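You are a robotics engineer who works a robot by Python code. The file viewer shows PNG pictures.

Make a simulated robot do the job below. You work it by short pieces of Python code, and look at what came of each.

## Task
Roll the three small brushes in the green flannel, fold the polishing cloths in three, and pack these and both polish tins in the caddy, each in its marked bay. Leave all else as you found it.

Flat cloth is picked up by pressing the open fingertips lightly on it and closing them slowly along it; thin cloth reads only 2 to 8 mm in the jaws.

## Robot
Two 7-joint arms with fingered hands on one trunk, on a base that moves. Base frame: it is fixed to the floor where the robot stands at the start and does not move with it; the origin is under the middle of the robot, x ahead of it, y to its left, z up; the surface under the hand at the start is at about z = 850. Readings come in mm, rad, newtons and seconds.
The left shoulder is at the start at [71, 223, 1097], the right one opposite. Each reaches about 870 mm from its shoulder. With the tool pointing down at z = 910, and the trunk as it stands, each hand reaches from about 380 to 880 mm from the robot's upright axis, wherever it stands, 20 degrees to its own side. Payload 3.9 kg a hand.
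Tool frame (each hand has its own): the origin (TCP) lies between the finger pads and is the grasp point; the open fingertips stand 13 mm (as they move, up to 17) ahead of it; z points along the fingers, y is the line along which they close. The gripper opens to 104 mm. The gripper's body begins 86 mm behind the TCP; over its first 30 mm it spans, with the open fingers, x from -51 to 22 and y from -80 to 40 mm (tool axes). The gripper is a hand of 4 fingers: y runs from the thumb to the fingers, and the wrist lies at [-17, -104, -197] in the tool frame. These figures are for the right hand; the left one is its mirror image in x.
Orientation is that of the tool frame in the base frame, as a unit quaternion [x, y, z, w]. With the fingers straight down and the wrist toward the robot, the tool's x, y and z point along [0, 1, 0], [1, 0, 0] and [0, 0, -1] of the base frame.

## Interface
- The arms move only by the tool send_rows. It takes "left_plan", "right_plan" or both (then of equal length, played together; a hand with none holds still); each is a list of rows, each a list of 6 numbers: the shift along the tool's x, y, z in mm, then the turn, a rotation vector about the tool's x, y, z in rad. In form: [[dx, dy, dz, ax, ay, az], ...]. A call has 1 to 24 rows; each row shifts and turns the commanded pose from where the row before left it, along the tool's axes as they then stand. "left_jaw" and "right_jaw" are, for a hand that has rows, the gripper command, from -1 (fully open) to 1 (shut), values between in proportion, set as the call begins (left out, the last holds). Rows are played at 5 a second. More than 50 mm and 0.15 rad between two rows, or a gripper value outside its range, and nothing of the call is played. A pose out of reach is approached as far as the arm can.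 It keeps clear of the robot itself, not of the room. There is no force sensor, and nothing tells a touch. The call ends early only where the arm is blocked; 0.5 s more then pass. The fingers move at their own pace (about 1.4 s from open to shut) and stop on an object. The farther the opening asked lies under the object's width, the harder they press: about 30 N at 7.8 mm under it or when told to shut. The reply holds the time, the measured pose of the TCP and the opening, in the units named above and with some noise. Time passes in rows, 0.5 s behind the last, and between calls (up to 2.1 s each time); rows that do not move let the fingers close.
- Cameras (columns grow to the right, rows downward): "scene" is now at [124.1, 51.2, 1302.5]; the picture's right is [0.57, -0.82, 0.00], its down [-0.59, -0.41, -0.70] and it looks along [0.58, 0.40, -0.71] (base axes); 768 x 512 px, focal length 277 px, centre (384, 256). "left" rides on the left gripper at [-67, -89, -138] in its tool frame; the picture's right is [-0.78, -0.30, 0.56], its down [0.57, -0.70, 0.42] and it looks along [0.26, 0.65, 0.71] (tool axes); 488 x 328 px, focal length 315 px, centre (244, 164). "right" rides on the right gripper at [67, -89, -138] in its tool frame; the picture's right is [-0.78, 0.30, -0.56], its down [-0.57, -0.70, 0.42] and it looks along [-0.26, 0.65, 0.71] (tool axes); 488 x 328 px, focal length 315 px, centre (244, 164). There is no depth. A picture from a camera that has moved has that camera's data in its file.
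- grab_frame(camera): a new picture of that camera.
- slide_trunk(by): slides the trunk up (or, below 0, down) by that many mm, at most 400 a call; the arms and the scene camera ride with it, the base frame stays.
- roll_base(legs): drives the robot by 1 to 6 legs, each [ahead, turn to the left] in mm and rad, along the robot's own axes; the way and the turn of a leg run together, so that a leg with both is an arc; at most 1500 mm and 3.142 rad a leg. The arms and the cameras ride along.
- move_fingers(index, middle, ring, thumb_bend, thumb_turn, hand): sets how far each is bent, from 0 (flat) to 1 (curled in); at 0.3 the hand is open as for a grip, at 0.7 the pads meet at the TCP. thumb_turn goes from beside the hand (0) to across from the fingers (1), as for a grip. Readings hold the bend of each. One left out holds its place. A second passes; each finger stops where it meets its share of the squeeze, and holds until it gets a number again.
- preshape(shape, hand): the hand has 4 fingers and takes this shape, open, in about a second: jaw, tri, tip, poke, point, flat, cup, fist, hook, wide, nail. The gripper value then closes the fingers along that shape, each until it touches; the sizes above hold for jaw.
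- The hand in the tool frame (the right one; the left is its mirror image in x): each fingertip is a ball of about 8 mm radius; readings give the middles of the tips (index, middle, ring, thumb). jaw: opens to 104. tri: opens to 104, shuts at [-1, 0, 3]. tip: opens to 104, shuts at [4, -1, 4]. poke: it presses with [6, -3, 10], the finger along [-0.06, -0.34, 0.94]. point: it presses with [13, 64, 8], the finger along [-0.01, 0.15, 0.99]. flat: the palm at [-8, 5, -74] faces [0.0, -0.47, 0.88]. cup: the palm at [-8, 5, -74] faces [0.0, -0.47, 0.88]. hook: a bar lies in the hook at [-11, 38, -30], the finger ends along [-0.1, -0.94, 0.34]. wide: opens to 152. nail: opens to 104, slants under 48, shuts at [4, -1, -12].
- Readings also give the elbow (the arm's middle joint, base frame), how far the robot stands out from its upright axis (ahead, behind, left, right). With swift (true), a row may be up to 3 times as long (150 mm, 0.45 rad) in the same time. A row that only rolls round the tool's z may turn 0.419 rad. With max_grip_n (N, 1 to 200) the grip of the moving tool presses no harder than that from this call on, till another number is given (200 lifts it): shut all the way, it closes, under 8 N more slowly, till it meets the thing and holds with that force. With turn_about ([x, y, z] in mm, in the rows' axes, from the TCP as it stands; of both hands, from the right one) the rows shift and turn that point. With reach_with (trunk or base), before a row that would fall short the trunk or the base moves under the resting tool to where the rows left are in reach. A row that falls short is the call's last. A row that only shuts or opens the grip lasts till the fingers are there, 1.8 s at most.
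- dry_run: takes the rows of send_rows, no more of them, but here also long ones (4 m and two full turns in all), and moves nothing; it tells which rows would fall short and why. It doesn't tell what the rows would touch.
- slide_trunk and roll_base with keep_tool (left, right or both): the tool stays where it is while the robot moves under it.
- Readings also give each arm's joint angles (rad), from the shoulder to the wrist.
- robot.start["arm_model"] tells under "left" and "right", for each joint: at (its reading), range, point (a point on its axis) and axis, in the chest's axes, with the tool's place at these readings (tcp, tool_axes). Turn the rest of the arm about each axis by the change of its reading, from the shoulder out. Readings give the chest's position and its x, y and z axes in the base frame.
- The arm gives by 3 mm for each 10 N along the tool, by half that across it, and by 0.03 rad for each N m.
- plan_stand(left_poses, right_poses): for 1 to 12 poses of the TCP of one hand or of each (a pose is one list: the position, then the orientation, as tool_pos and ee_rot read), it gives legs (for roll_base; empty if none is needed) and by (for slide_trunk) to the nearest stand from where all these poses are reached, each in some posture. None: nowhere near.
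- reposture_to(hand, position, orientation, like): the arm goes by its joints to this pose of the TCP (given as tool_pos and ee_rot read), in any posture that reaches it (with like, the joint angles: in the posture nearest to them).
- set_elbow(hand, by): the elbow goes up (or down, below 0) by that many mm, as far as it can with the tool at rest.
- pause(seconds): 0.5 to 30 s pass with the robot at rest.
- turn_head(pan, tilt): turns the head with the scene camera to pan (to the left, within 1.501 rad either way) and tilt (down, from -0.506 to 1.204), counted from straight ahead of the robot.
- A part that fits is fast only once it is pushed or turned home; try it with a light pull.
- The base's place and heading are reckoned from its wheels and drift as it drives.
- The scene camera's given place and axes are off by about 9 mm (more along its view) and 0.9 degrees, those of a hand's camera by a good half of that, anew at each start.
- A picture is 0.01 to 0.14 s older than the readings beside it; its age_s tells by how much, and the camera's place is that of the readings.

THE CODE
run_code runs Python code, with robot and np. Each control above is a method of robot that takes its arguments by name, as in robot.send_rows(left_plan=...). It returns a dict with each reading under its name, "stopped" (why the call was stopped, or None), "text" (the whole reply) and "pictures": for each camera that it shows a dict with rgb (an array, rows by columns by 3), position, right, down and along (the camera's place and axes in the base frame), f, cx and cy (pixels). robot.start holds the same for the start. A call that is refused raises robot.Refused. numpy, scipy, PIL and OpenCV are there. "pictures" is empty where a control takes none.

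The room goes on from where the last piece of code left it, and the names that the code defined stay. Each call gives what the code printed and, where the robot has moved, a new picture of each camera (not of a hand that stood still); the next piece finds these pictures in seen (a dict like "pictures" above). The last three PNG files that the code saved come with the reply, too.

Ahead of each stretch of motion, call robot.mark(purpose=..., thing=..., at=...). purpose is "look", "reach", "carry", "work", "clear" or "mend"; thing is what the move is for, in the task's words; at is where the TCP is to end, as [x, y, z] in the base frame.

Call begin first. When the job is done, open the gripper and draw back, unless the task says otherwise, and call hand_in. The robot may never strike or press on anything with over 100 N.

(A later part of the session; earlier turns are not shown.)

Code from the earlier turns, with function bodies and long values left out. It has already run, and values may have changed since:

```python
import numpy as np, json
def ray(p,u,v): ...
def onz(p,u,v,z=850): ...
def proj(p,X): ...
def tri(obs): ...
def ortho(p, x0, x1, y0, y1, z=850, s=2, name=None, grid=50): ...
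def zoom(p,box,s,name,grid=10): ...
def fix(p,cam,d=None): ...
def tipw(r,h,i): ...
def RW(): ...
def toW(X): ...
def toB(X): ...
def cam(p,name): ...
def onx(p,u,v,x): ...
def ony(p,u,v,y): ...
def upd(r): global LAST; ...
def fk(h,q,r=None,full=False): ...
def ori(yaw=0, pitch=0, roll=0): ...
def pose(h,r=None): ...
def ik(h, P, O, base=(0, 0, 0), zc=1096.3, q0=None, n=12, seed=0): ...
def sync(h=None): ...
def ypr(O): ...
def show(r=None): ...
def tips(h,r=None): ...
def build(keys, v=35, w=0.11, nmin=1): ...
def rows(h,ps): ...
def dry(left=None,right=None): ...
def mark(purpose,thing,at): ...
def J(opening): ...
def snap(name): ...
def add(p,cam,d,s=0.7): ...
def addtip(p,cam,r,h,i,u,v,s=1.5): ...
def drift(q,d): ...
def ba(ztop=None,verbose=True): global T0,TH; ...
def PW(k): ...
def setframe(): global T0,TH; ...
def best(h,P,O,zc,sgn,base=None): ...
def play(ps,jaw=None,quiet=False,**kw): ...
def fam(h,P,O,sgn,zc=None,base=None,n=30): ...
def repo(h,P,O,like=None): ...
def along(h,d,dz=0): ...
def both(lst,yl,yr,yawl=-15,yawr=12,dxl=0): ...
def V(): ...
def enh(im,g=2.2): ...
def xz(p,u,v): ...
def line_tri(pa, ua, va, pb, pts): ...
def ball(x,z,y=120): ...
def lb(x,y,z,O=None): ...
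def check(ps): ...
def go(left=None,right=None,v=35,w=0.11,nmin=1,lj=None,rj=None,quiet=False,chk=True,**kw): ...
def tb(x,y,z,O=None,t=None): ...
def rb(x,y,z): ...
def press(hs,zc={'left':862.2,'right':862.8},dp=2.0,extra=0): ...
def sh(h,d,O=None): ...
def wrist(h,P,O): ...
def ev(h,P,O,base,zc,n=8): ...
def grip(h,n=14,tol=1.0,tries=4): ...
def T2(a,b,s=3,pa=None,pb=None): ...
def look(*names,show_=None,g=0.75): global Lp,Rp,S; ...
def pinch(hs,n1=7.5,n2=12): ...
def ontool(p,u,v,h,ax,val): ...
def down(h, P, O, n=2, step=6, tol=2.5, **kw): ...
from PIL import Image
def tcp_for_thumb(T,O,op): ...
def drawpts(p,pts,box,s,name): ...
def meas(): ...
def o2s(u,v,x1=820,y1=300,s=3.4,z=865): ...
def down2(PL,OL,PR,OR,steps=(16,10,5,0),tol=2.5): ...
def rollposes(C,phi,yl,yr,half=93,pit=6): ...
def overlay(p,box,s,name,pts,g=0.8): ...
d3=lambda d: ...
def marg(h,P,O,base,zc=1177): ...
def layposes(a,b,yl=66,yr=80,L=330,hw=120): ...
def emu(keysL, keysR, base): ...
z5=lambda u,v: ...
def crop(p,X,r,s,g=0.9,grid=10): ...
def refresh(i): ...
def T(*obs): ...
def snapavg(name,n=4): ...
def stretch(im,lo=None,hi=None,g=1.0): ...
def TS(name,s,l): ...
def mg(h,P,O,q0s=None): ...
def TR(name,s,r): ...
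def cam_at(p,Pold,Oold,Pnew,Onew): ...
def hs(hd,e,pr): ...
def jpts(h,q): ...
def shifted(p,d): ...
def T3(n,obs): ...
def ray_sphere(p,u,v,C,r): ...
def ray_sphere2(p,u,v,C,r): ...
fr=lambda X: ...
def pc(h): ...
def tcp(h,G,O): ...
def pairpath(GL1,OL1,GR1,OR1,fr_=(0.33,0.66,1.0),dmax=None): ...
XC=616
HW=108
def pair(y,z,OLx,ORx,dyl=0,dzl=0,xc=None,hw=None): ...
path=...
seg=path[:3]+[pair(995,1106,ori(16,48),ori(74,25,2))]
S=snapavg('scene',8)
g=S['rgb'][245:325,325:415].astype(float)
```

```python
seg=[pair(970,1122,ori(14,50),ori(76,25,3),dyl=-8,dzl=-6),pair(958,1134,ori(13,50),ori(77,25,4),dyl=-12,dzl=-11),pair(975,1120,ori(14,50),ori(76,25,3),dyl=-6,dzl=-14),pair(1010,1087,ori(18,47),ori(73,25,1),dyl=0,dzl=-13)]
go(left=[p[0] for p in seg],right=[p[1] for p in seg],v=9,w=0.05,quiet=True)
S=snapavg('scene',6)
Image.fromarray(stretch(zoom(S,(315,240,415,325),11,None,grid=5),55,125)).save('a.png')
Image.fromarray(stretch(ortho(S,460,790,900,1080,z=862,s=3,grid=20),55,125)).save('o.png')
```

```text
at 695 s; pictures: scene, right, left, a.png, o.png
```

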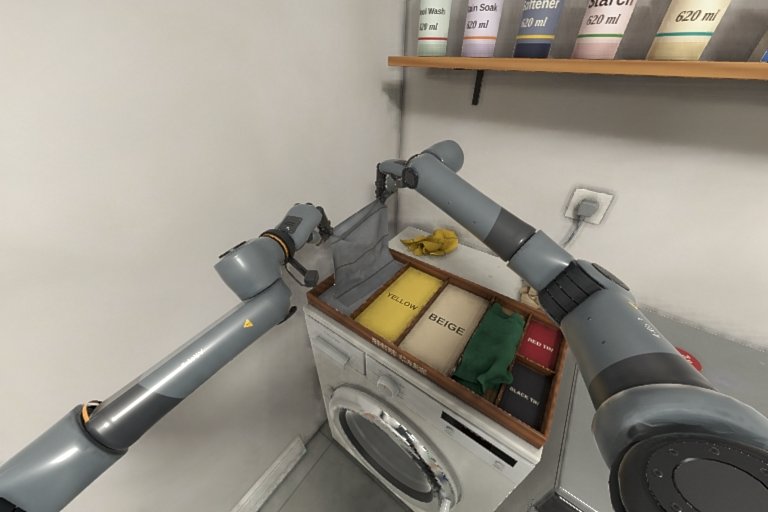

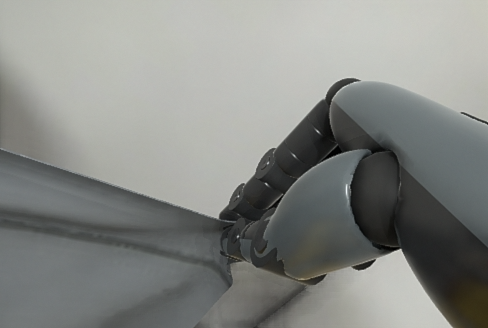

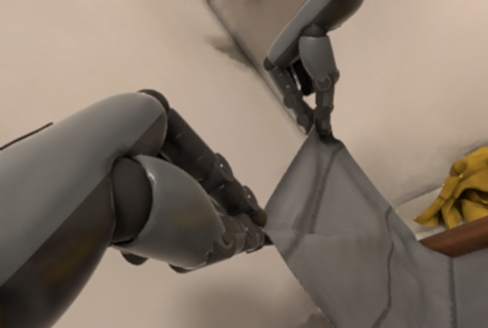

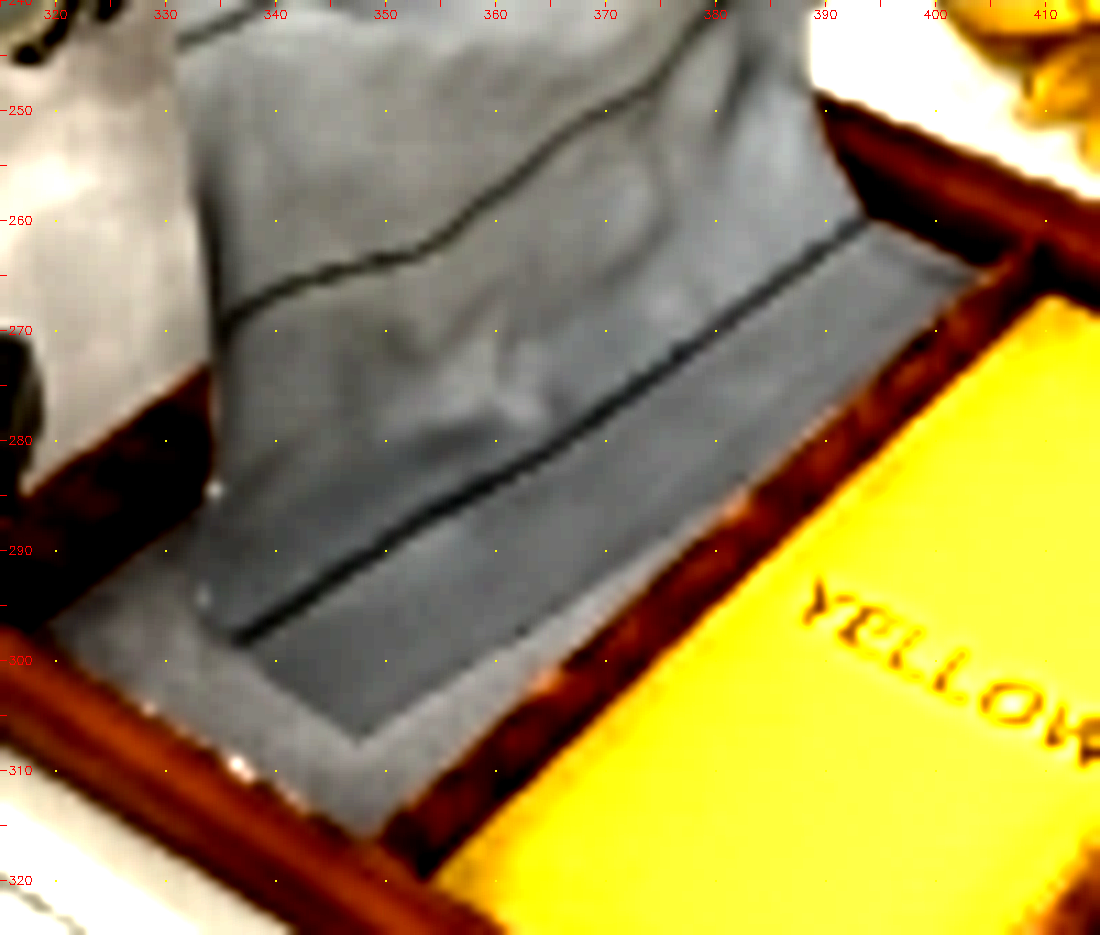

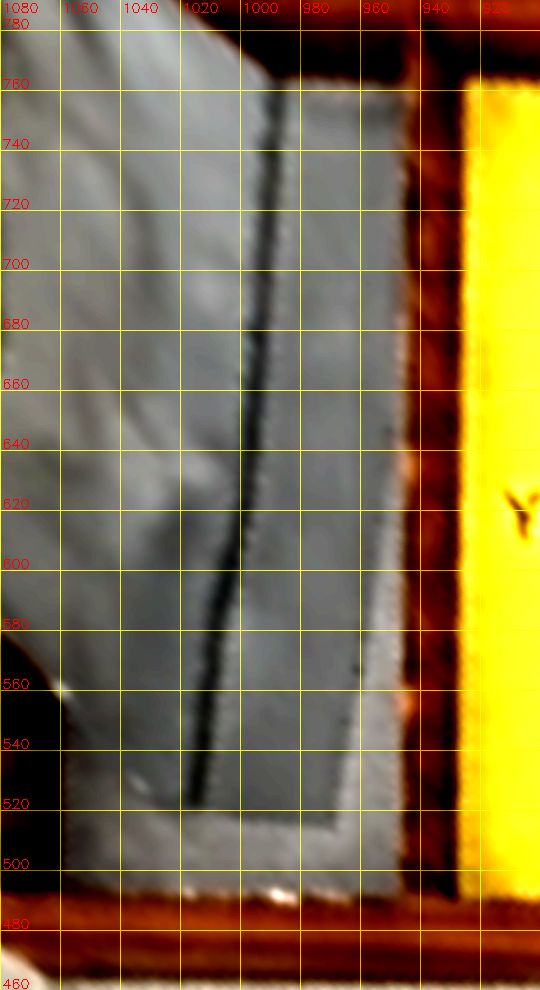

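```python
XC=604
mark('mend','gray polishing cloth: lay its lower edge square',(604,945,1150))
seg=[pair(975,1125,ori(14,50),ori(76,25,3),dyl=-3,dzl=-13,xc=612),pair(948,1162,ori(12,50),ori(78,25,5),dyl=-4,dzl=-12)]
go(left=[p[0] for p in seg],right=[p[1] for p in seg],v=11,w=0.05,quiet=True)
```

```text
at 698 s; pictures: scene, right, left
```

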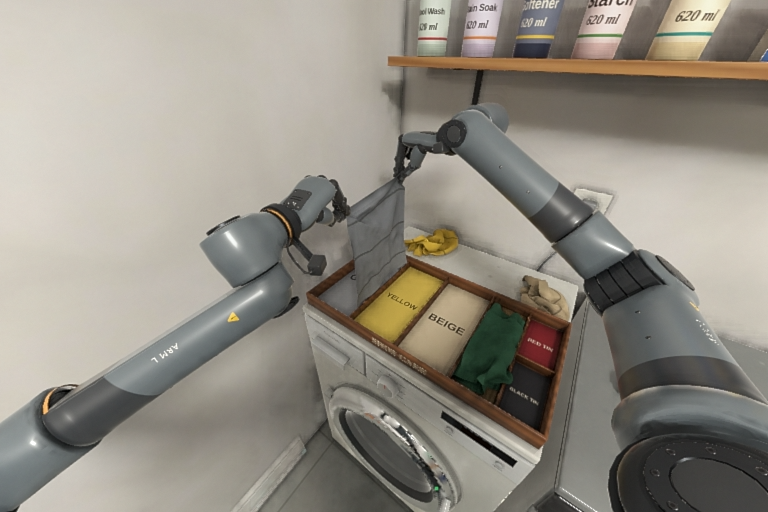

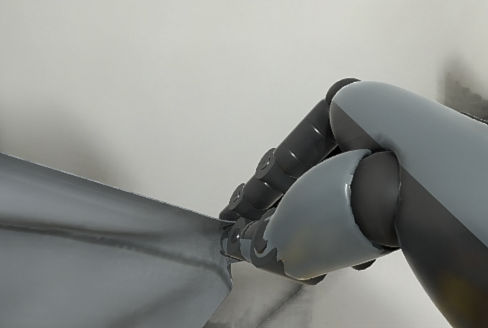

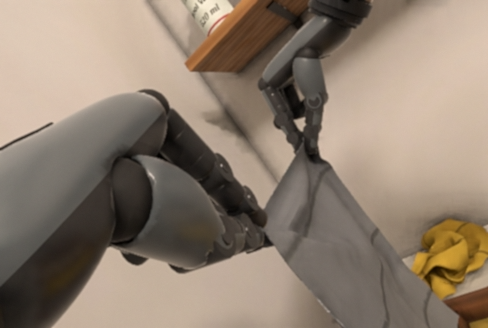

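```python
S=snapavg('scene',6); Lp=snapavg('left',3)
Image.fromarray(stretch(zoom(S,(325,230,425,325),11,None,grid=5),45,135)).save('a.png')
Image.fromarray(stretch(zoom(Lp,(240,140,488,328),5,None,grid=10),30,160)).save('b.png')
```

```text
at 700 s; pictures: a.png, b.png
```

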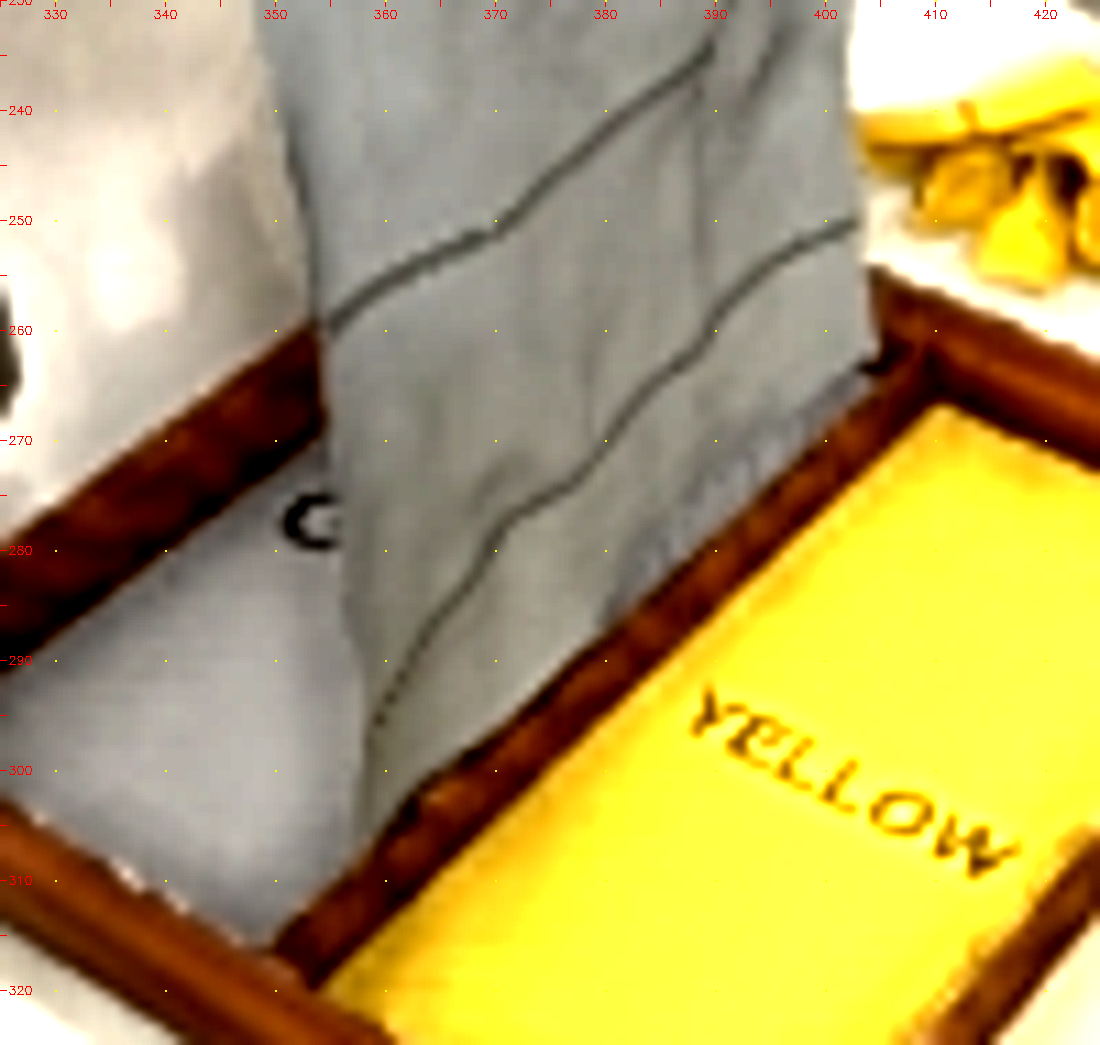

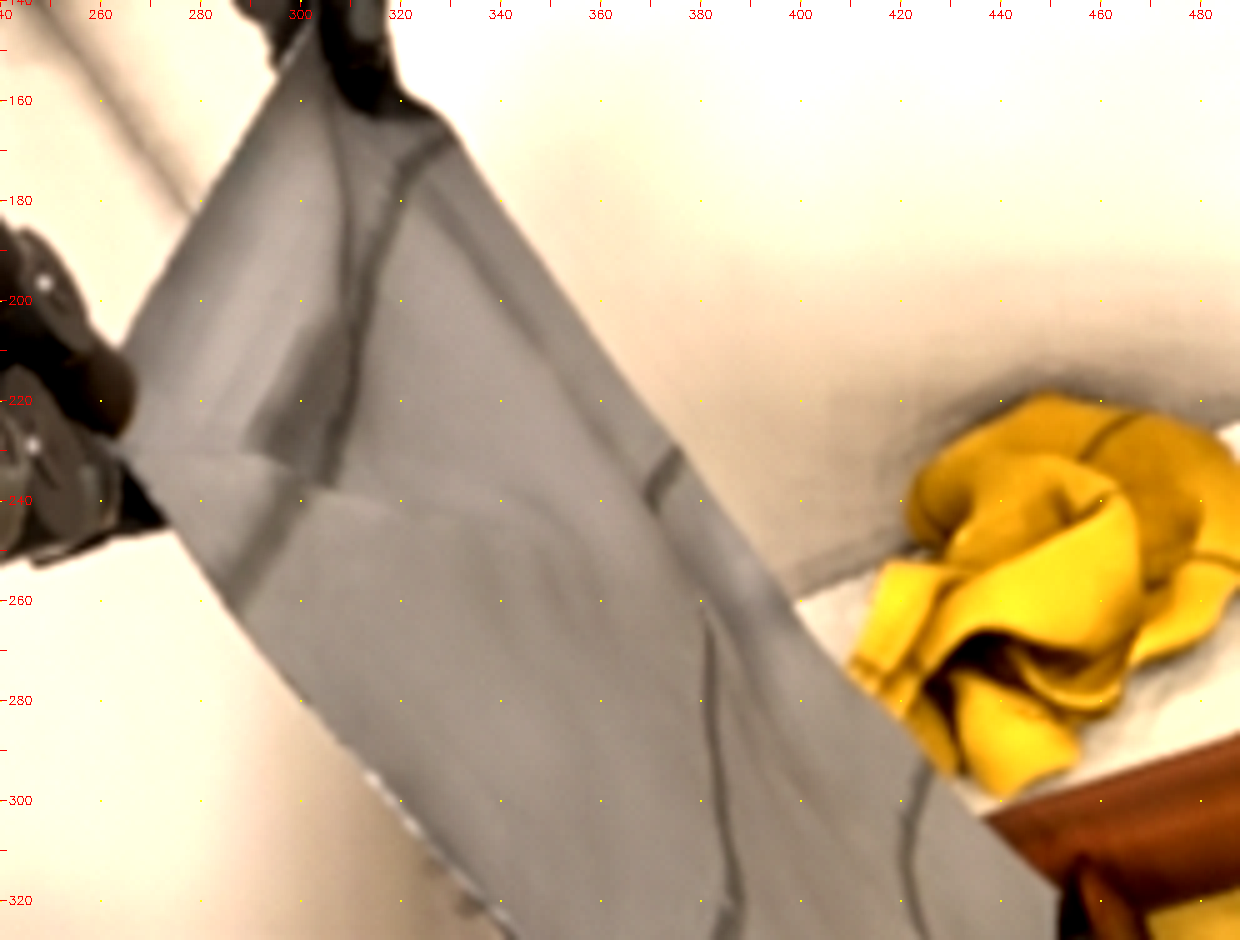

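```python
TS('l3F',(402.8,250),(425.5,293)); TS('botF',(405,262),(451.5,318.5))
for n,(u,v) in {'l3N':(358.7,297),'l2N':(354.7,260.3),'botN?':(357.5,308),'l3M':(378,272.5),'botM':(380,285)}.items():
    print(n,[ony(S,u,v,y).round().tolist() for y in (930,940,950,960)])
print(pc('left'),pc('right'))
```

```text
l3F [749.4 948.4 924.3] [[0.0, 0.1], [-0.2, -0.1]]
botF [758.8 943.  875.6] [[-0.0, 0.0], [-0.0, -0.0]]
l3N [[517.0, 930.0, 921.0], [528.0, 940.0, 906.0], [539.0, 950.0, 892.0], [550.0, 960.0, 877.0]]
l2N [[510.0, 930.0, 1037.0], [521.0, 940.0, 1026.0], [532.0, 950.0, 1015.0], [543.0, 960.0, 1004.0]]
botN? [[510.0, 930.0, 888.0], [521.0, 940.0, 872.0], [532.0, 950.0, 857.0], [543.0, 960.0, 841.0]]
l3M [[597.0, 930.0, 946.0], [610.0, 940.0, 932.0], [624.0, 950.0, 918.0], [638.0, 960.0, 904.0]]
botM [[606.0, 930.0, 896.0], [620.0, 940.0, 880.0], [634.0, 950.0, 865.0], [648.0, 960.0, 850.0]]
[ 496.  944. 1150.] [ 712.   946.5 1163. ]
at 700 s; pictures: none, as the robot has not moved
```

```python
mark('work','gray polishing cloth: fold in three into the GRAY bay',(612,1040,902))
seg=[pair(946,1156,ori(12,50),ori(78,25,5),dyl=0,dzl=-9,xc=594),pair(957,1144,ori(12,50),ori(78,25,5),dyl=-1,dzl=-9,xc=593),pair(972,1127,ori(14,50),ori(76,25,3),dyl=-2,dzl=-9,xc=594),pair(1012,1086,ori(18,47),ori(73,25,1),dyl=-2,dzl=-9,xc=597)]
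go(left=[p[0] for p in seg],right=[p[1] for p in seg],v=[6,7,8,9],w=0.05,quiet=True)
S=snapavg('scene',6)
Image.fromarray(stretch(zoom(S,(315,240,415,325),11,None,grid=5),55,125)).save('a.png')
Image.fromarray(stretch(ortho(S,460,790,900,1080,z=862,s=3,grid=20),55,125)).save('o.png')
```

```text
at 703 s; pictures: scene, right, left, a.png, o.png
```

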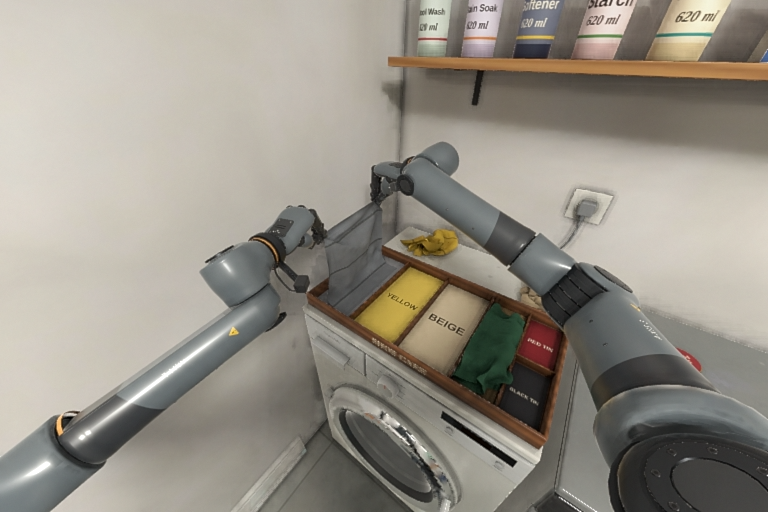

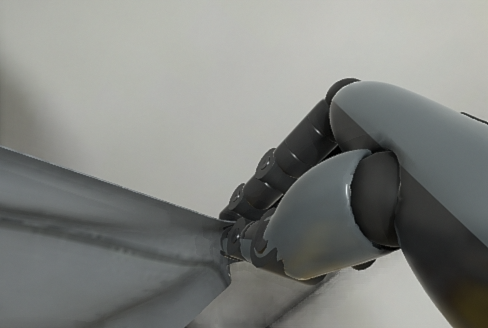

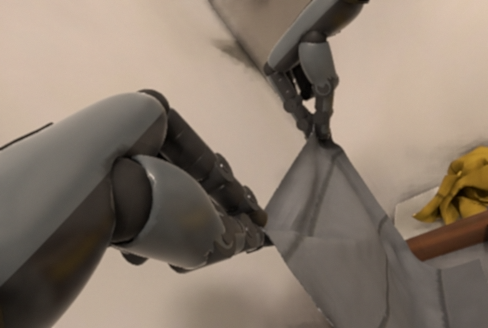

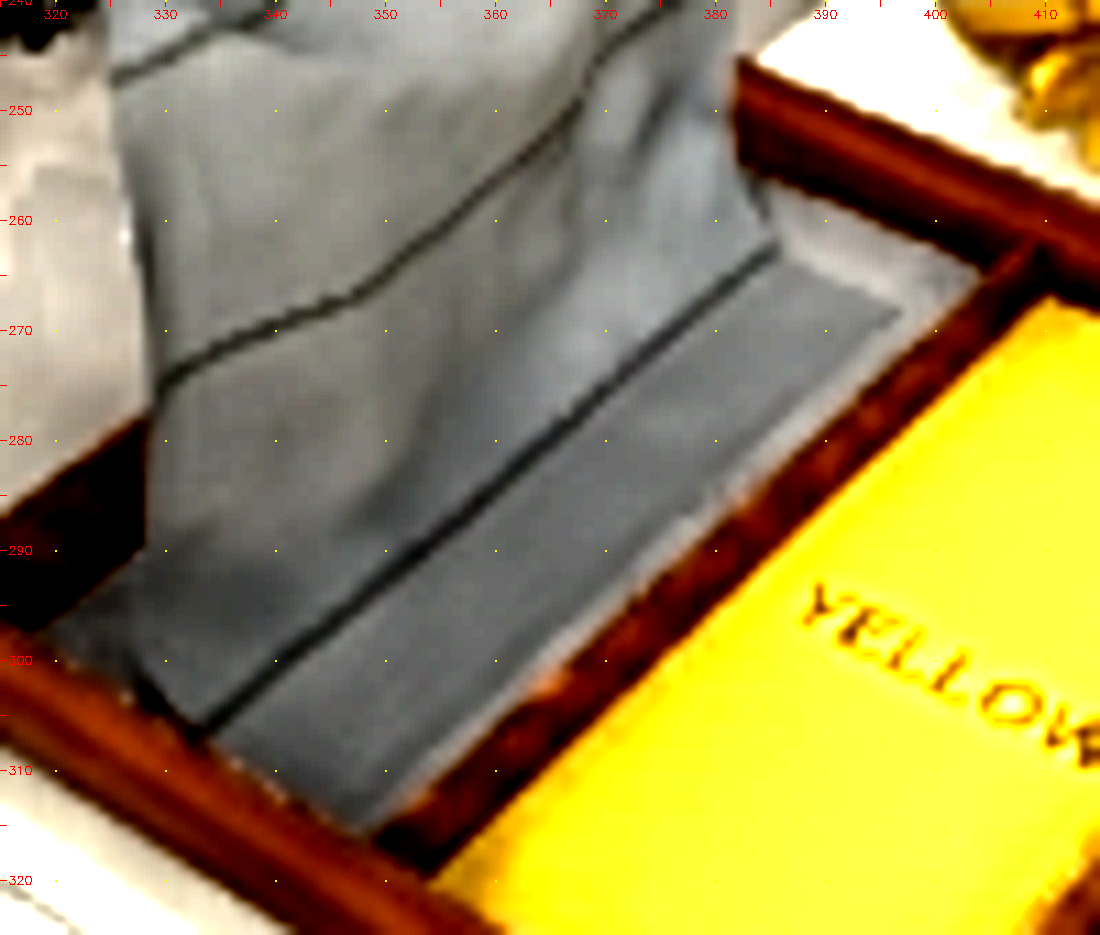

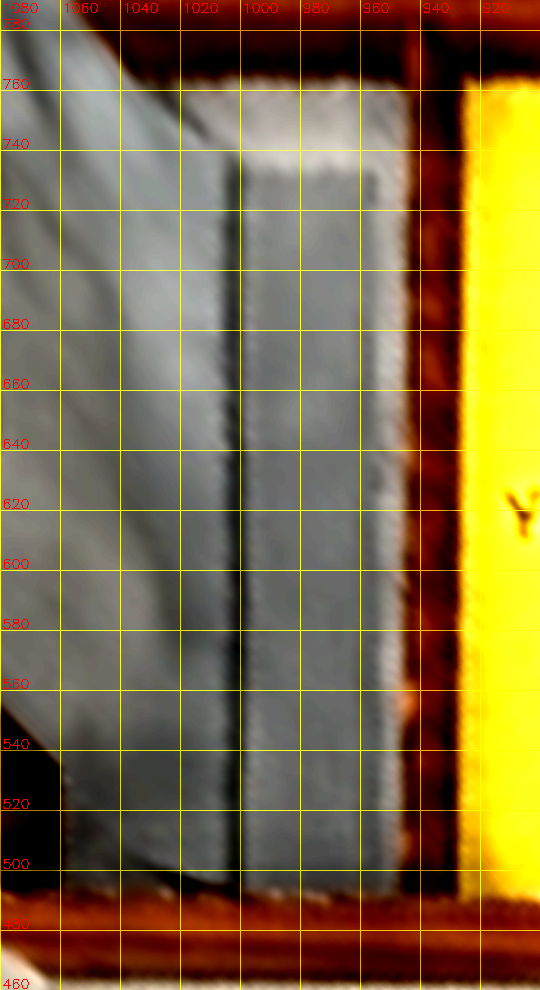

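```python
seg=[pair(1047,1053,ori(22,45),ori(70,25,0),dzl=-8,xc=600)]
go(left=[p[0] for p in seg],right=[p[1] for p in seg],v=10,w=0.05,quiet=True)
seg=[pair(1025,1037,ori(19,44),ori(72,23,0),dzl=-8,xc=601),pair(975,985,ori(14,41),ori(76,18,0),dzl=-7,xc=604)]
go(left=[p[0] for p in seg],right=[p[1] for p in seg],v=10,w=0.05)
S=snapavg('scene',4); look('left','right',g=0.7)
Image.fromarray(stretch(zoom(S,(300,215,420,325),10,None,grid=5),40,135)).save('a.png')
```

```text
left [497.2 973.2 982.3] ypr [13.9 41.1  0.1] err [1.1 0.2 0. ] open 0.1 tri bend [0.7, 0.72, 1.0, 0.7, 1.0] 
    q [ 0.8   0.49 -1.01  1.64  0.   -0.44  0.96] elb [ -53.  919. 1011.]
right [709.3 979.3 990.3] ypr [76.  18.2  0.2] err [-1.1  4.1  0.2] open 0.2 tri bend [0.7, 0.72, 1.0, 0.7, 1.0] 
    q [ 0.81  0.99 -0.61  1.42  1.1  -0.76  0.13] elb [ 547.  497. 1097.]
t 707.8 base [ 41. 501.] 1.003 chest z 1178.1
at 708 s; pictures: scene, right, left, l.png, r.png, a.png
```

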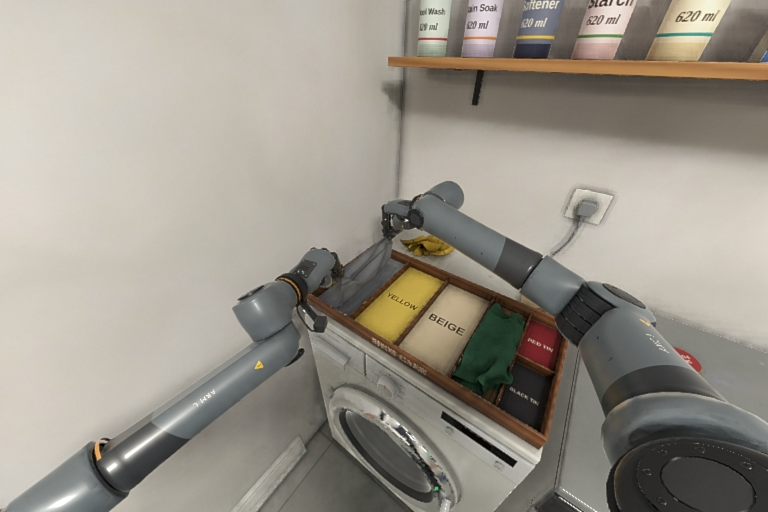

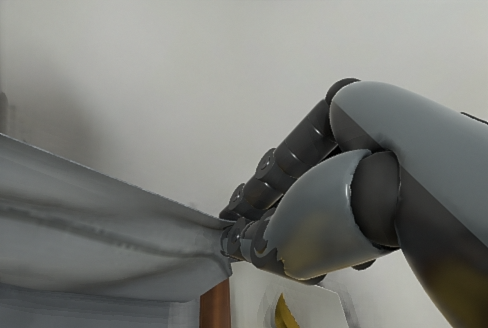

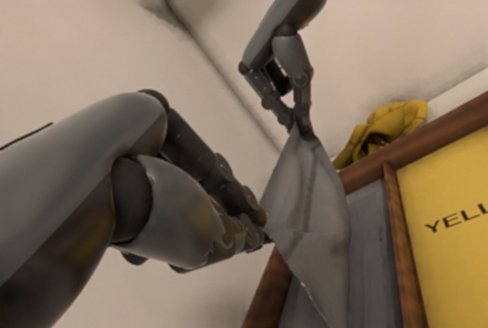

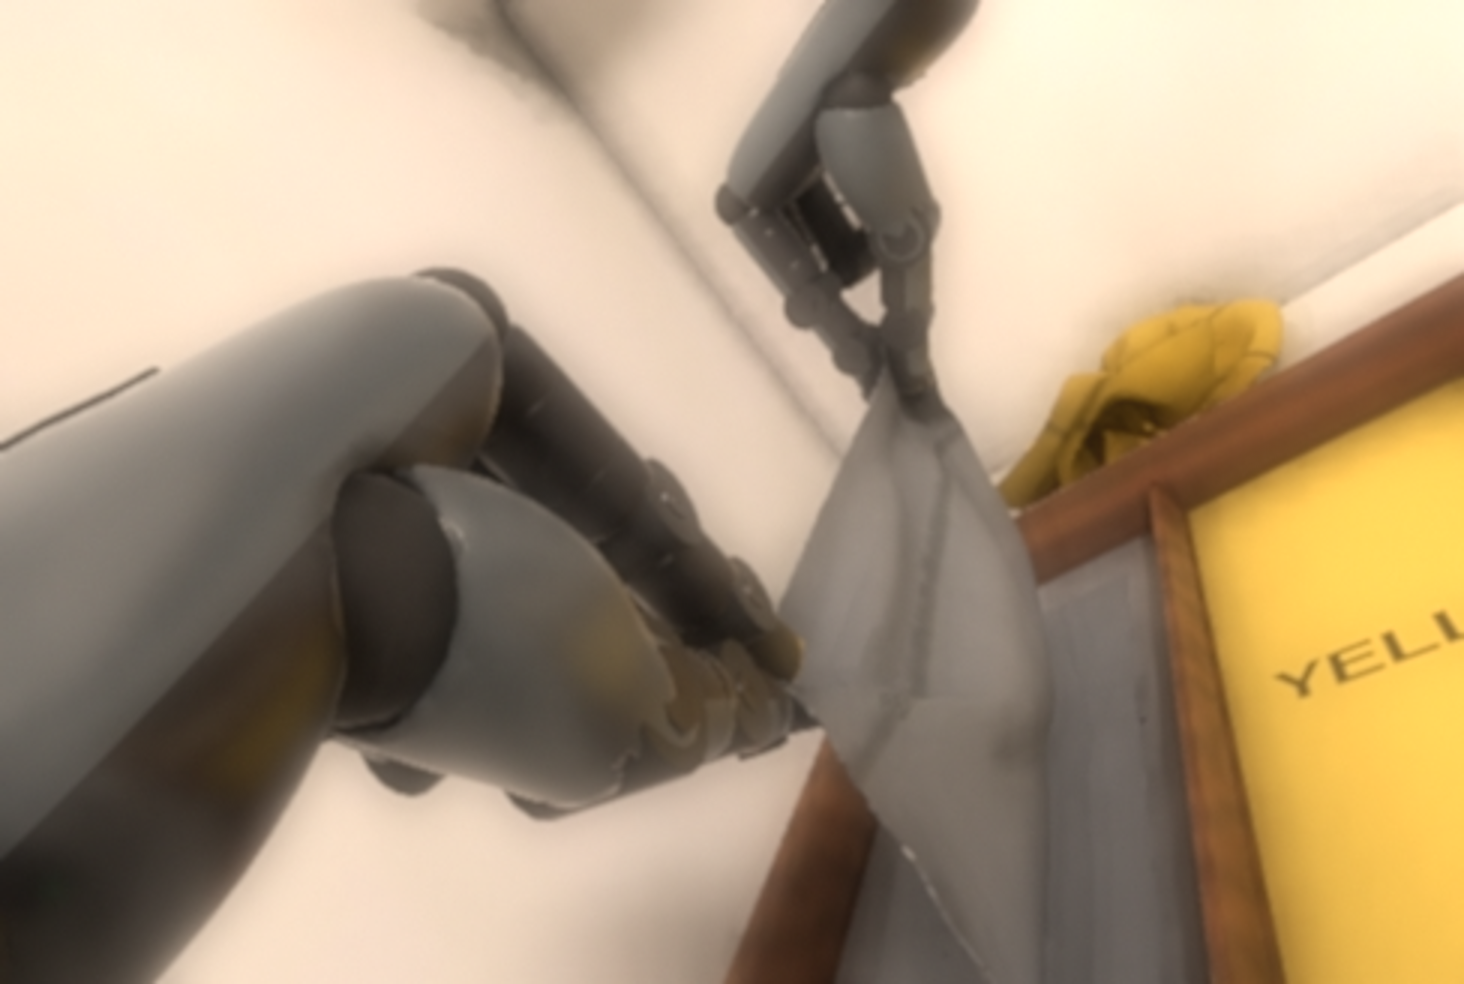

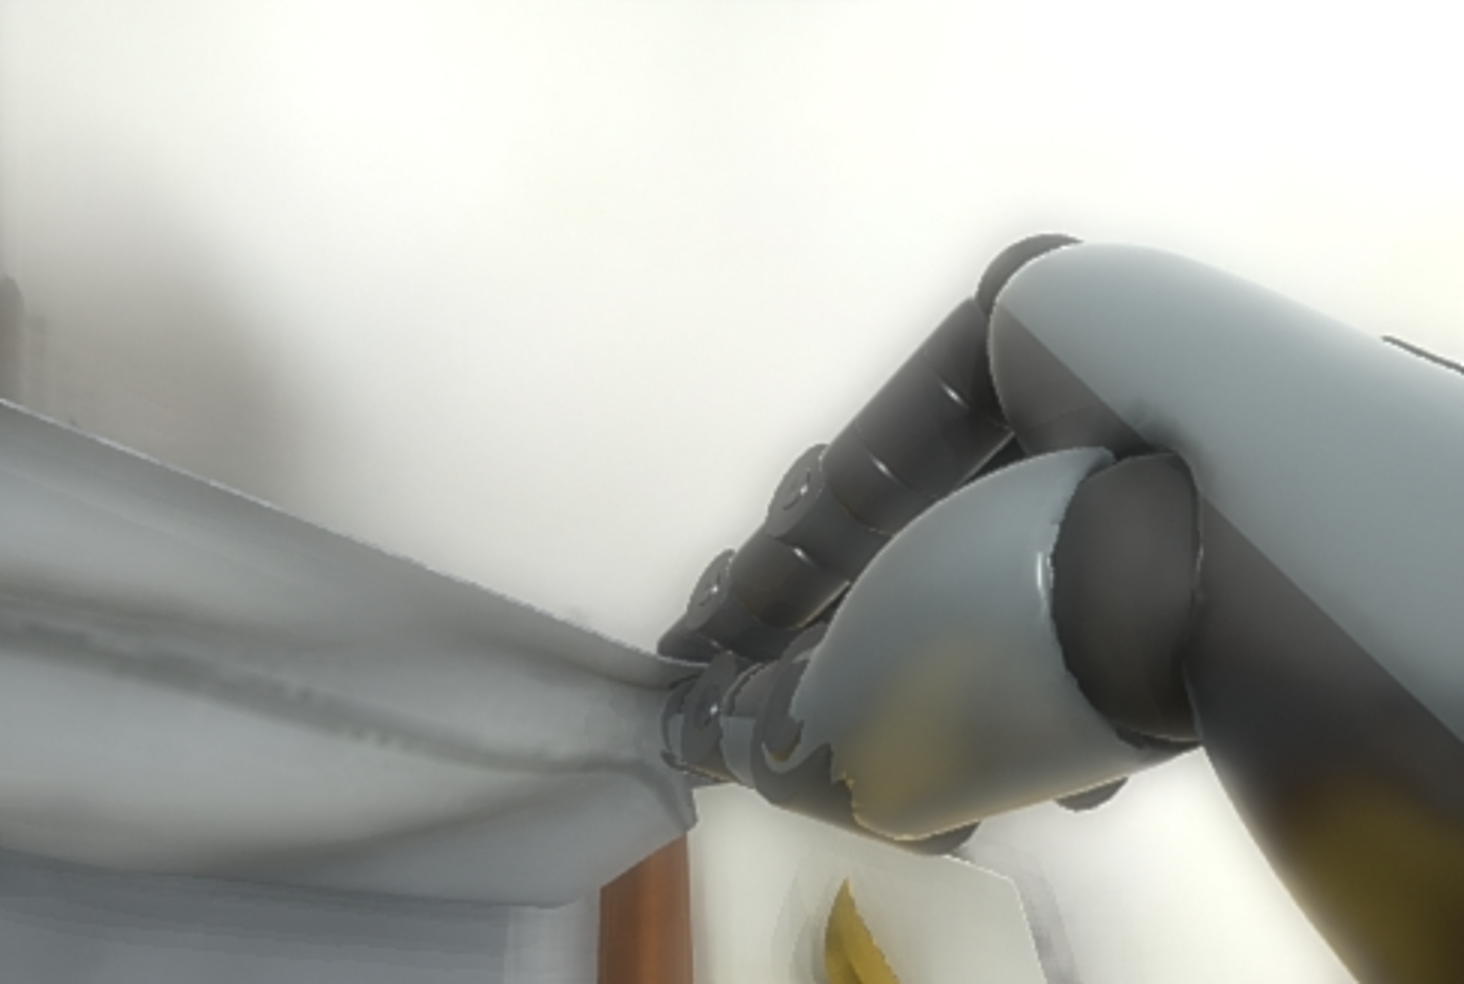

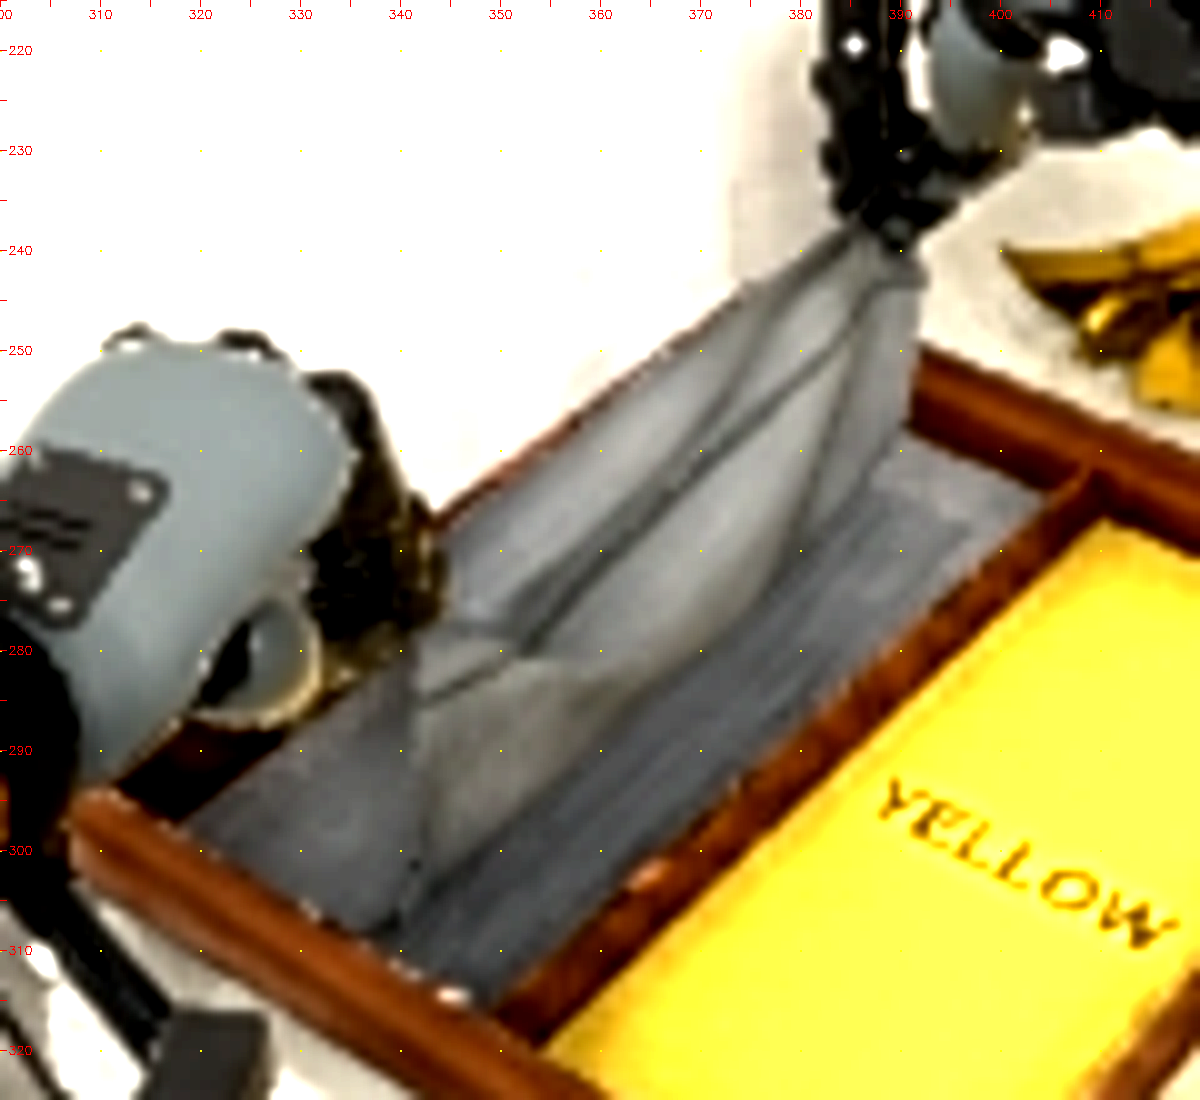

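```python
import inspect
show()
```

```text
left [497.2 973.2 982.3] ypr [13.9 41.1  0.1] err [1.1 0.2 0. ] open 0.1 tri bend [0.7, 0.72, 1.0, 0.7, 1.0] 
    q [ 0.8   0.49 -1.01  1.64  0.   -0.44  0.96] elb [ -53.  919. 1011.]
right [709.3 979.3 990.3] ypr [76.  18.2  0.2] err [-1.1  4.1  0.2] open 0.2 tri bend [0.7, 0.72, 1.0, 0.7, 1.0] 
    q [ 0.81  0.99 -0.61  1.42  1.1  -0.76  0.13] elb [ 547.  497. 1097.]
t 707.8 base [ 41. 501.] 1.003 chest z 1178.1
at 708 s; pictures: none, as the robot has not moved
```

```python
look('scene','left','right')
S=snapavg('scene',4)
Image.fromarray(crop(S,(610,990,900),110,5,g=0.7,grid=20)).save('s.png')
```

```text
at 708 s; pictures: l.png, r.png, s.png
```

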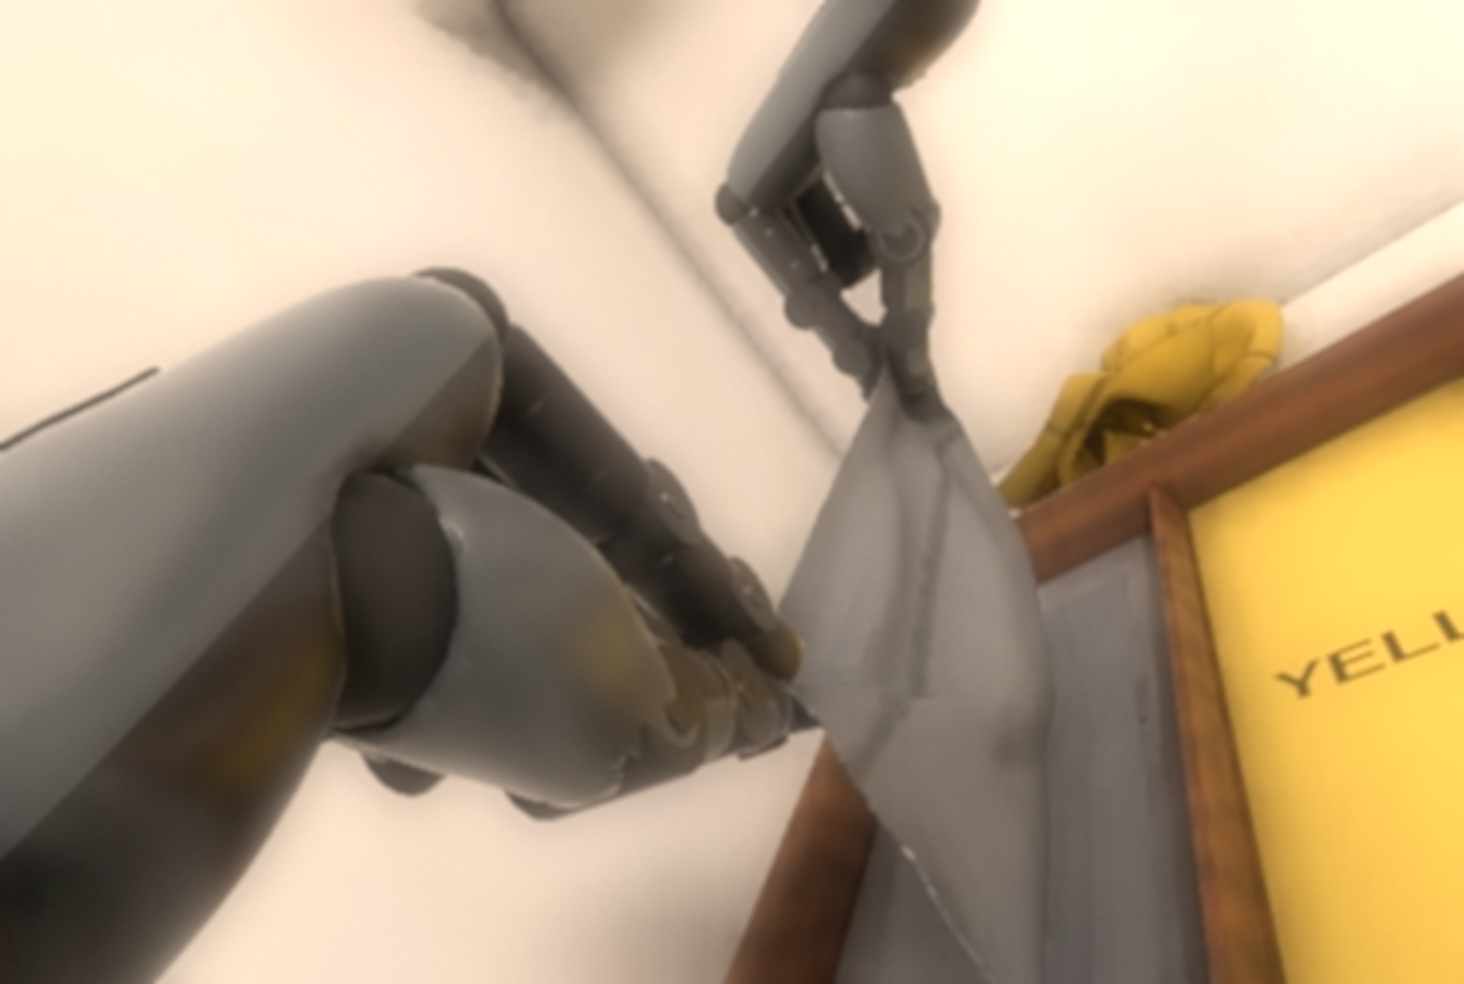

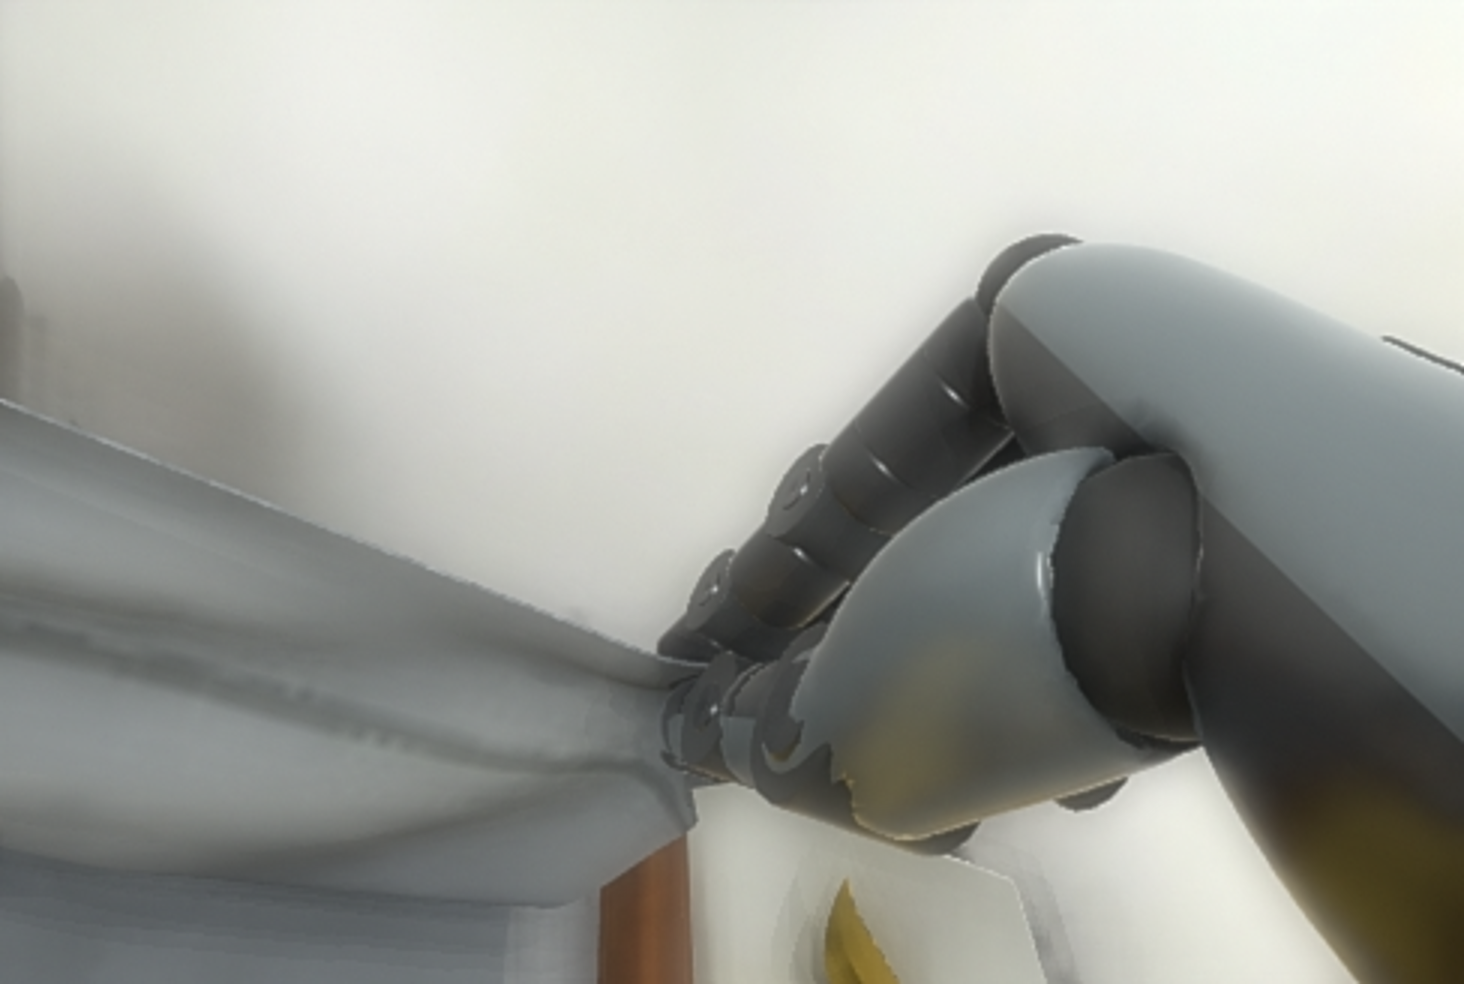

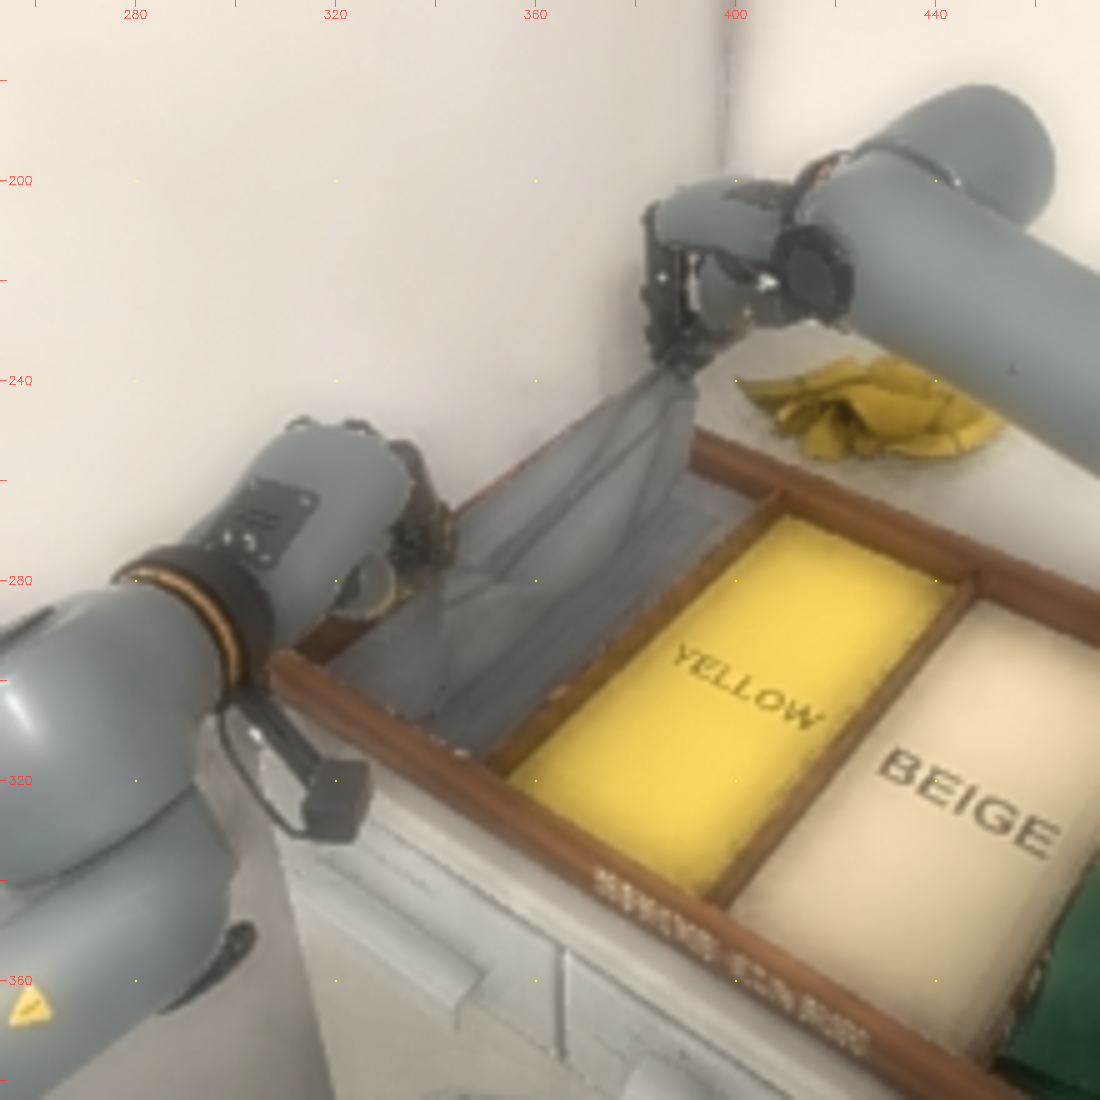

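```python
p=pair(947,955,ori(12,40),ori(76,15,0),dzl=-6,xc=606)
go(left=[p[0]],right=[p[1]],v=10,w=0.05)
look('scene','left','right')
S=snapavg('scene',4)
Image.fromarray(crop(S,(610,990,900),80,7,g=0.7,grid=20)).save('s.png')
```

```text
left [498.4 945.6 952.6] ypr [12.  40.3  0.1] err [ 0.3  0.6 -0.7] open 0.1 tri bend [0.7, 0.72, 1.0, 0.7, 1.0] 
    q [ 0.74  0.45 -1.03  1.63 -0.05 -0.43  0.94] elb [-54. 904. 995.]
right [711.5 949.1 960.1] ypr [75.9 15.5 -0.1] err [-0.9  1.7  0.1] open 0.2 tri bend [0.7, 0.72, 1.0, 0.7, 1.0] 
    q [ 0.73  1.03 -0.6   1.47  1.12 -0.76  0.13] elb [ 549.  474. 1092.]
t 709.5 base [ 41. 501.] 1.003 chest z 1178.1
at 710 s; pictures: scene, right, left, l.png, r.png, s.png
```

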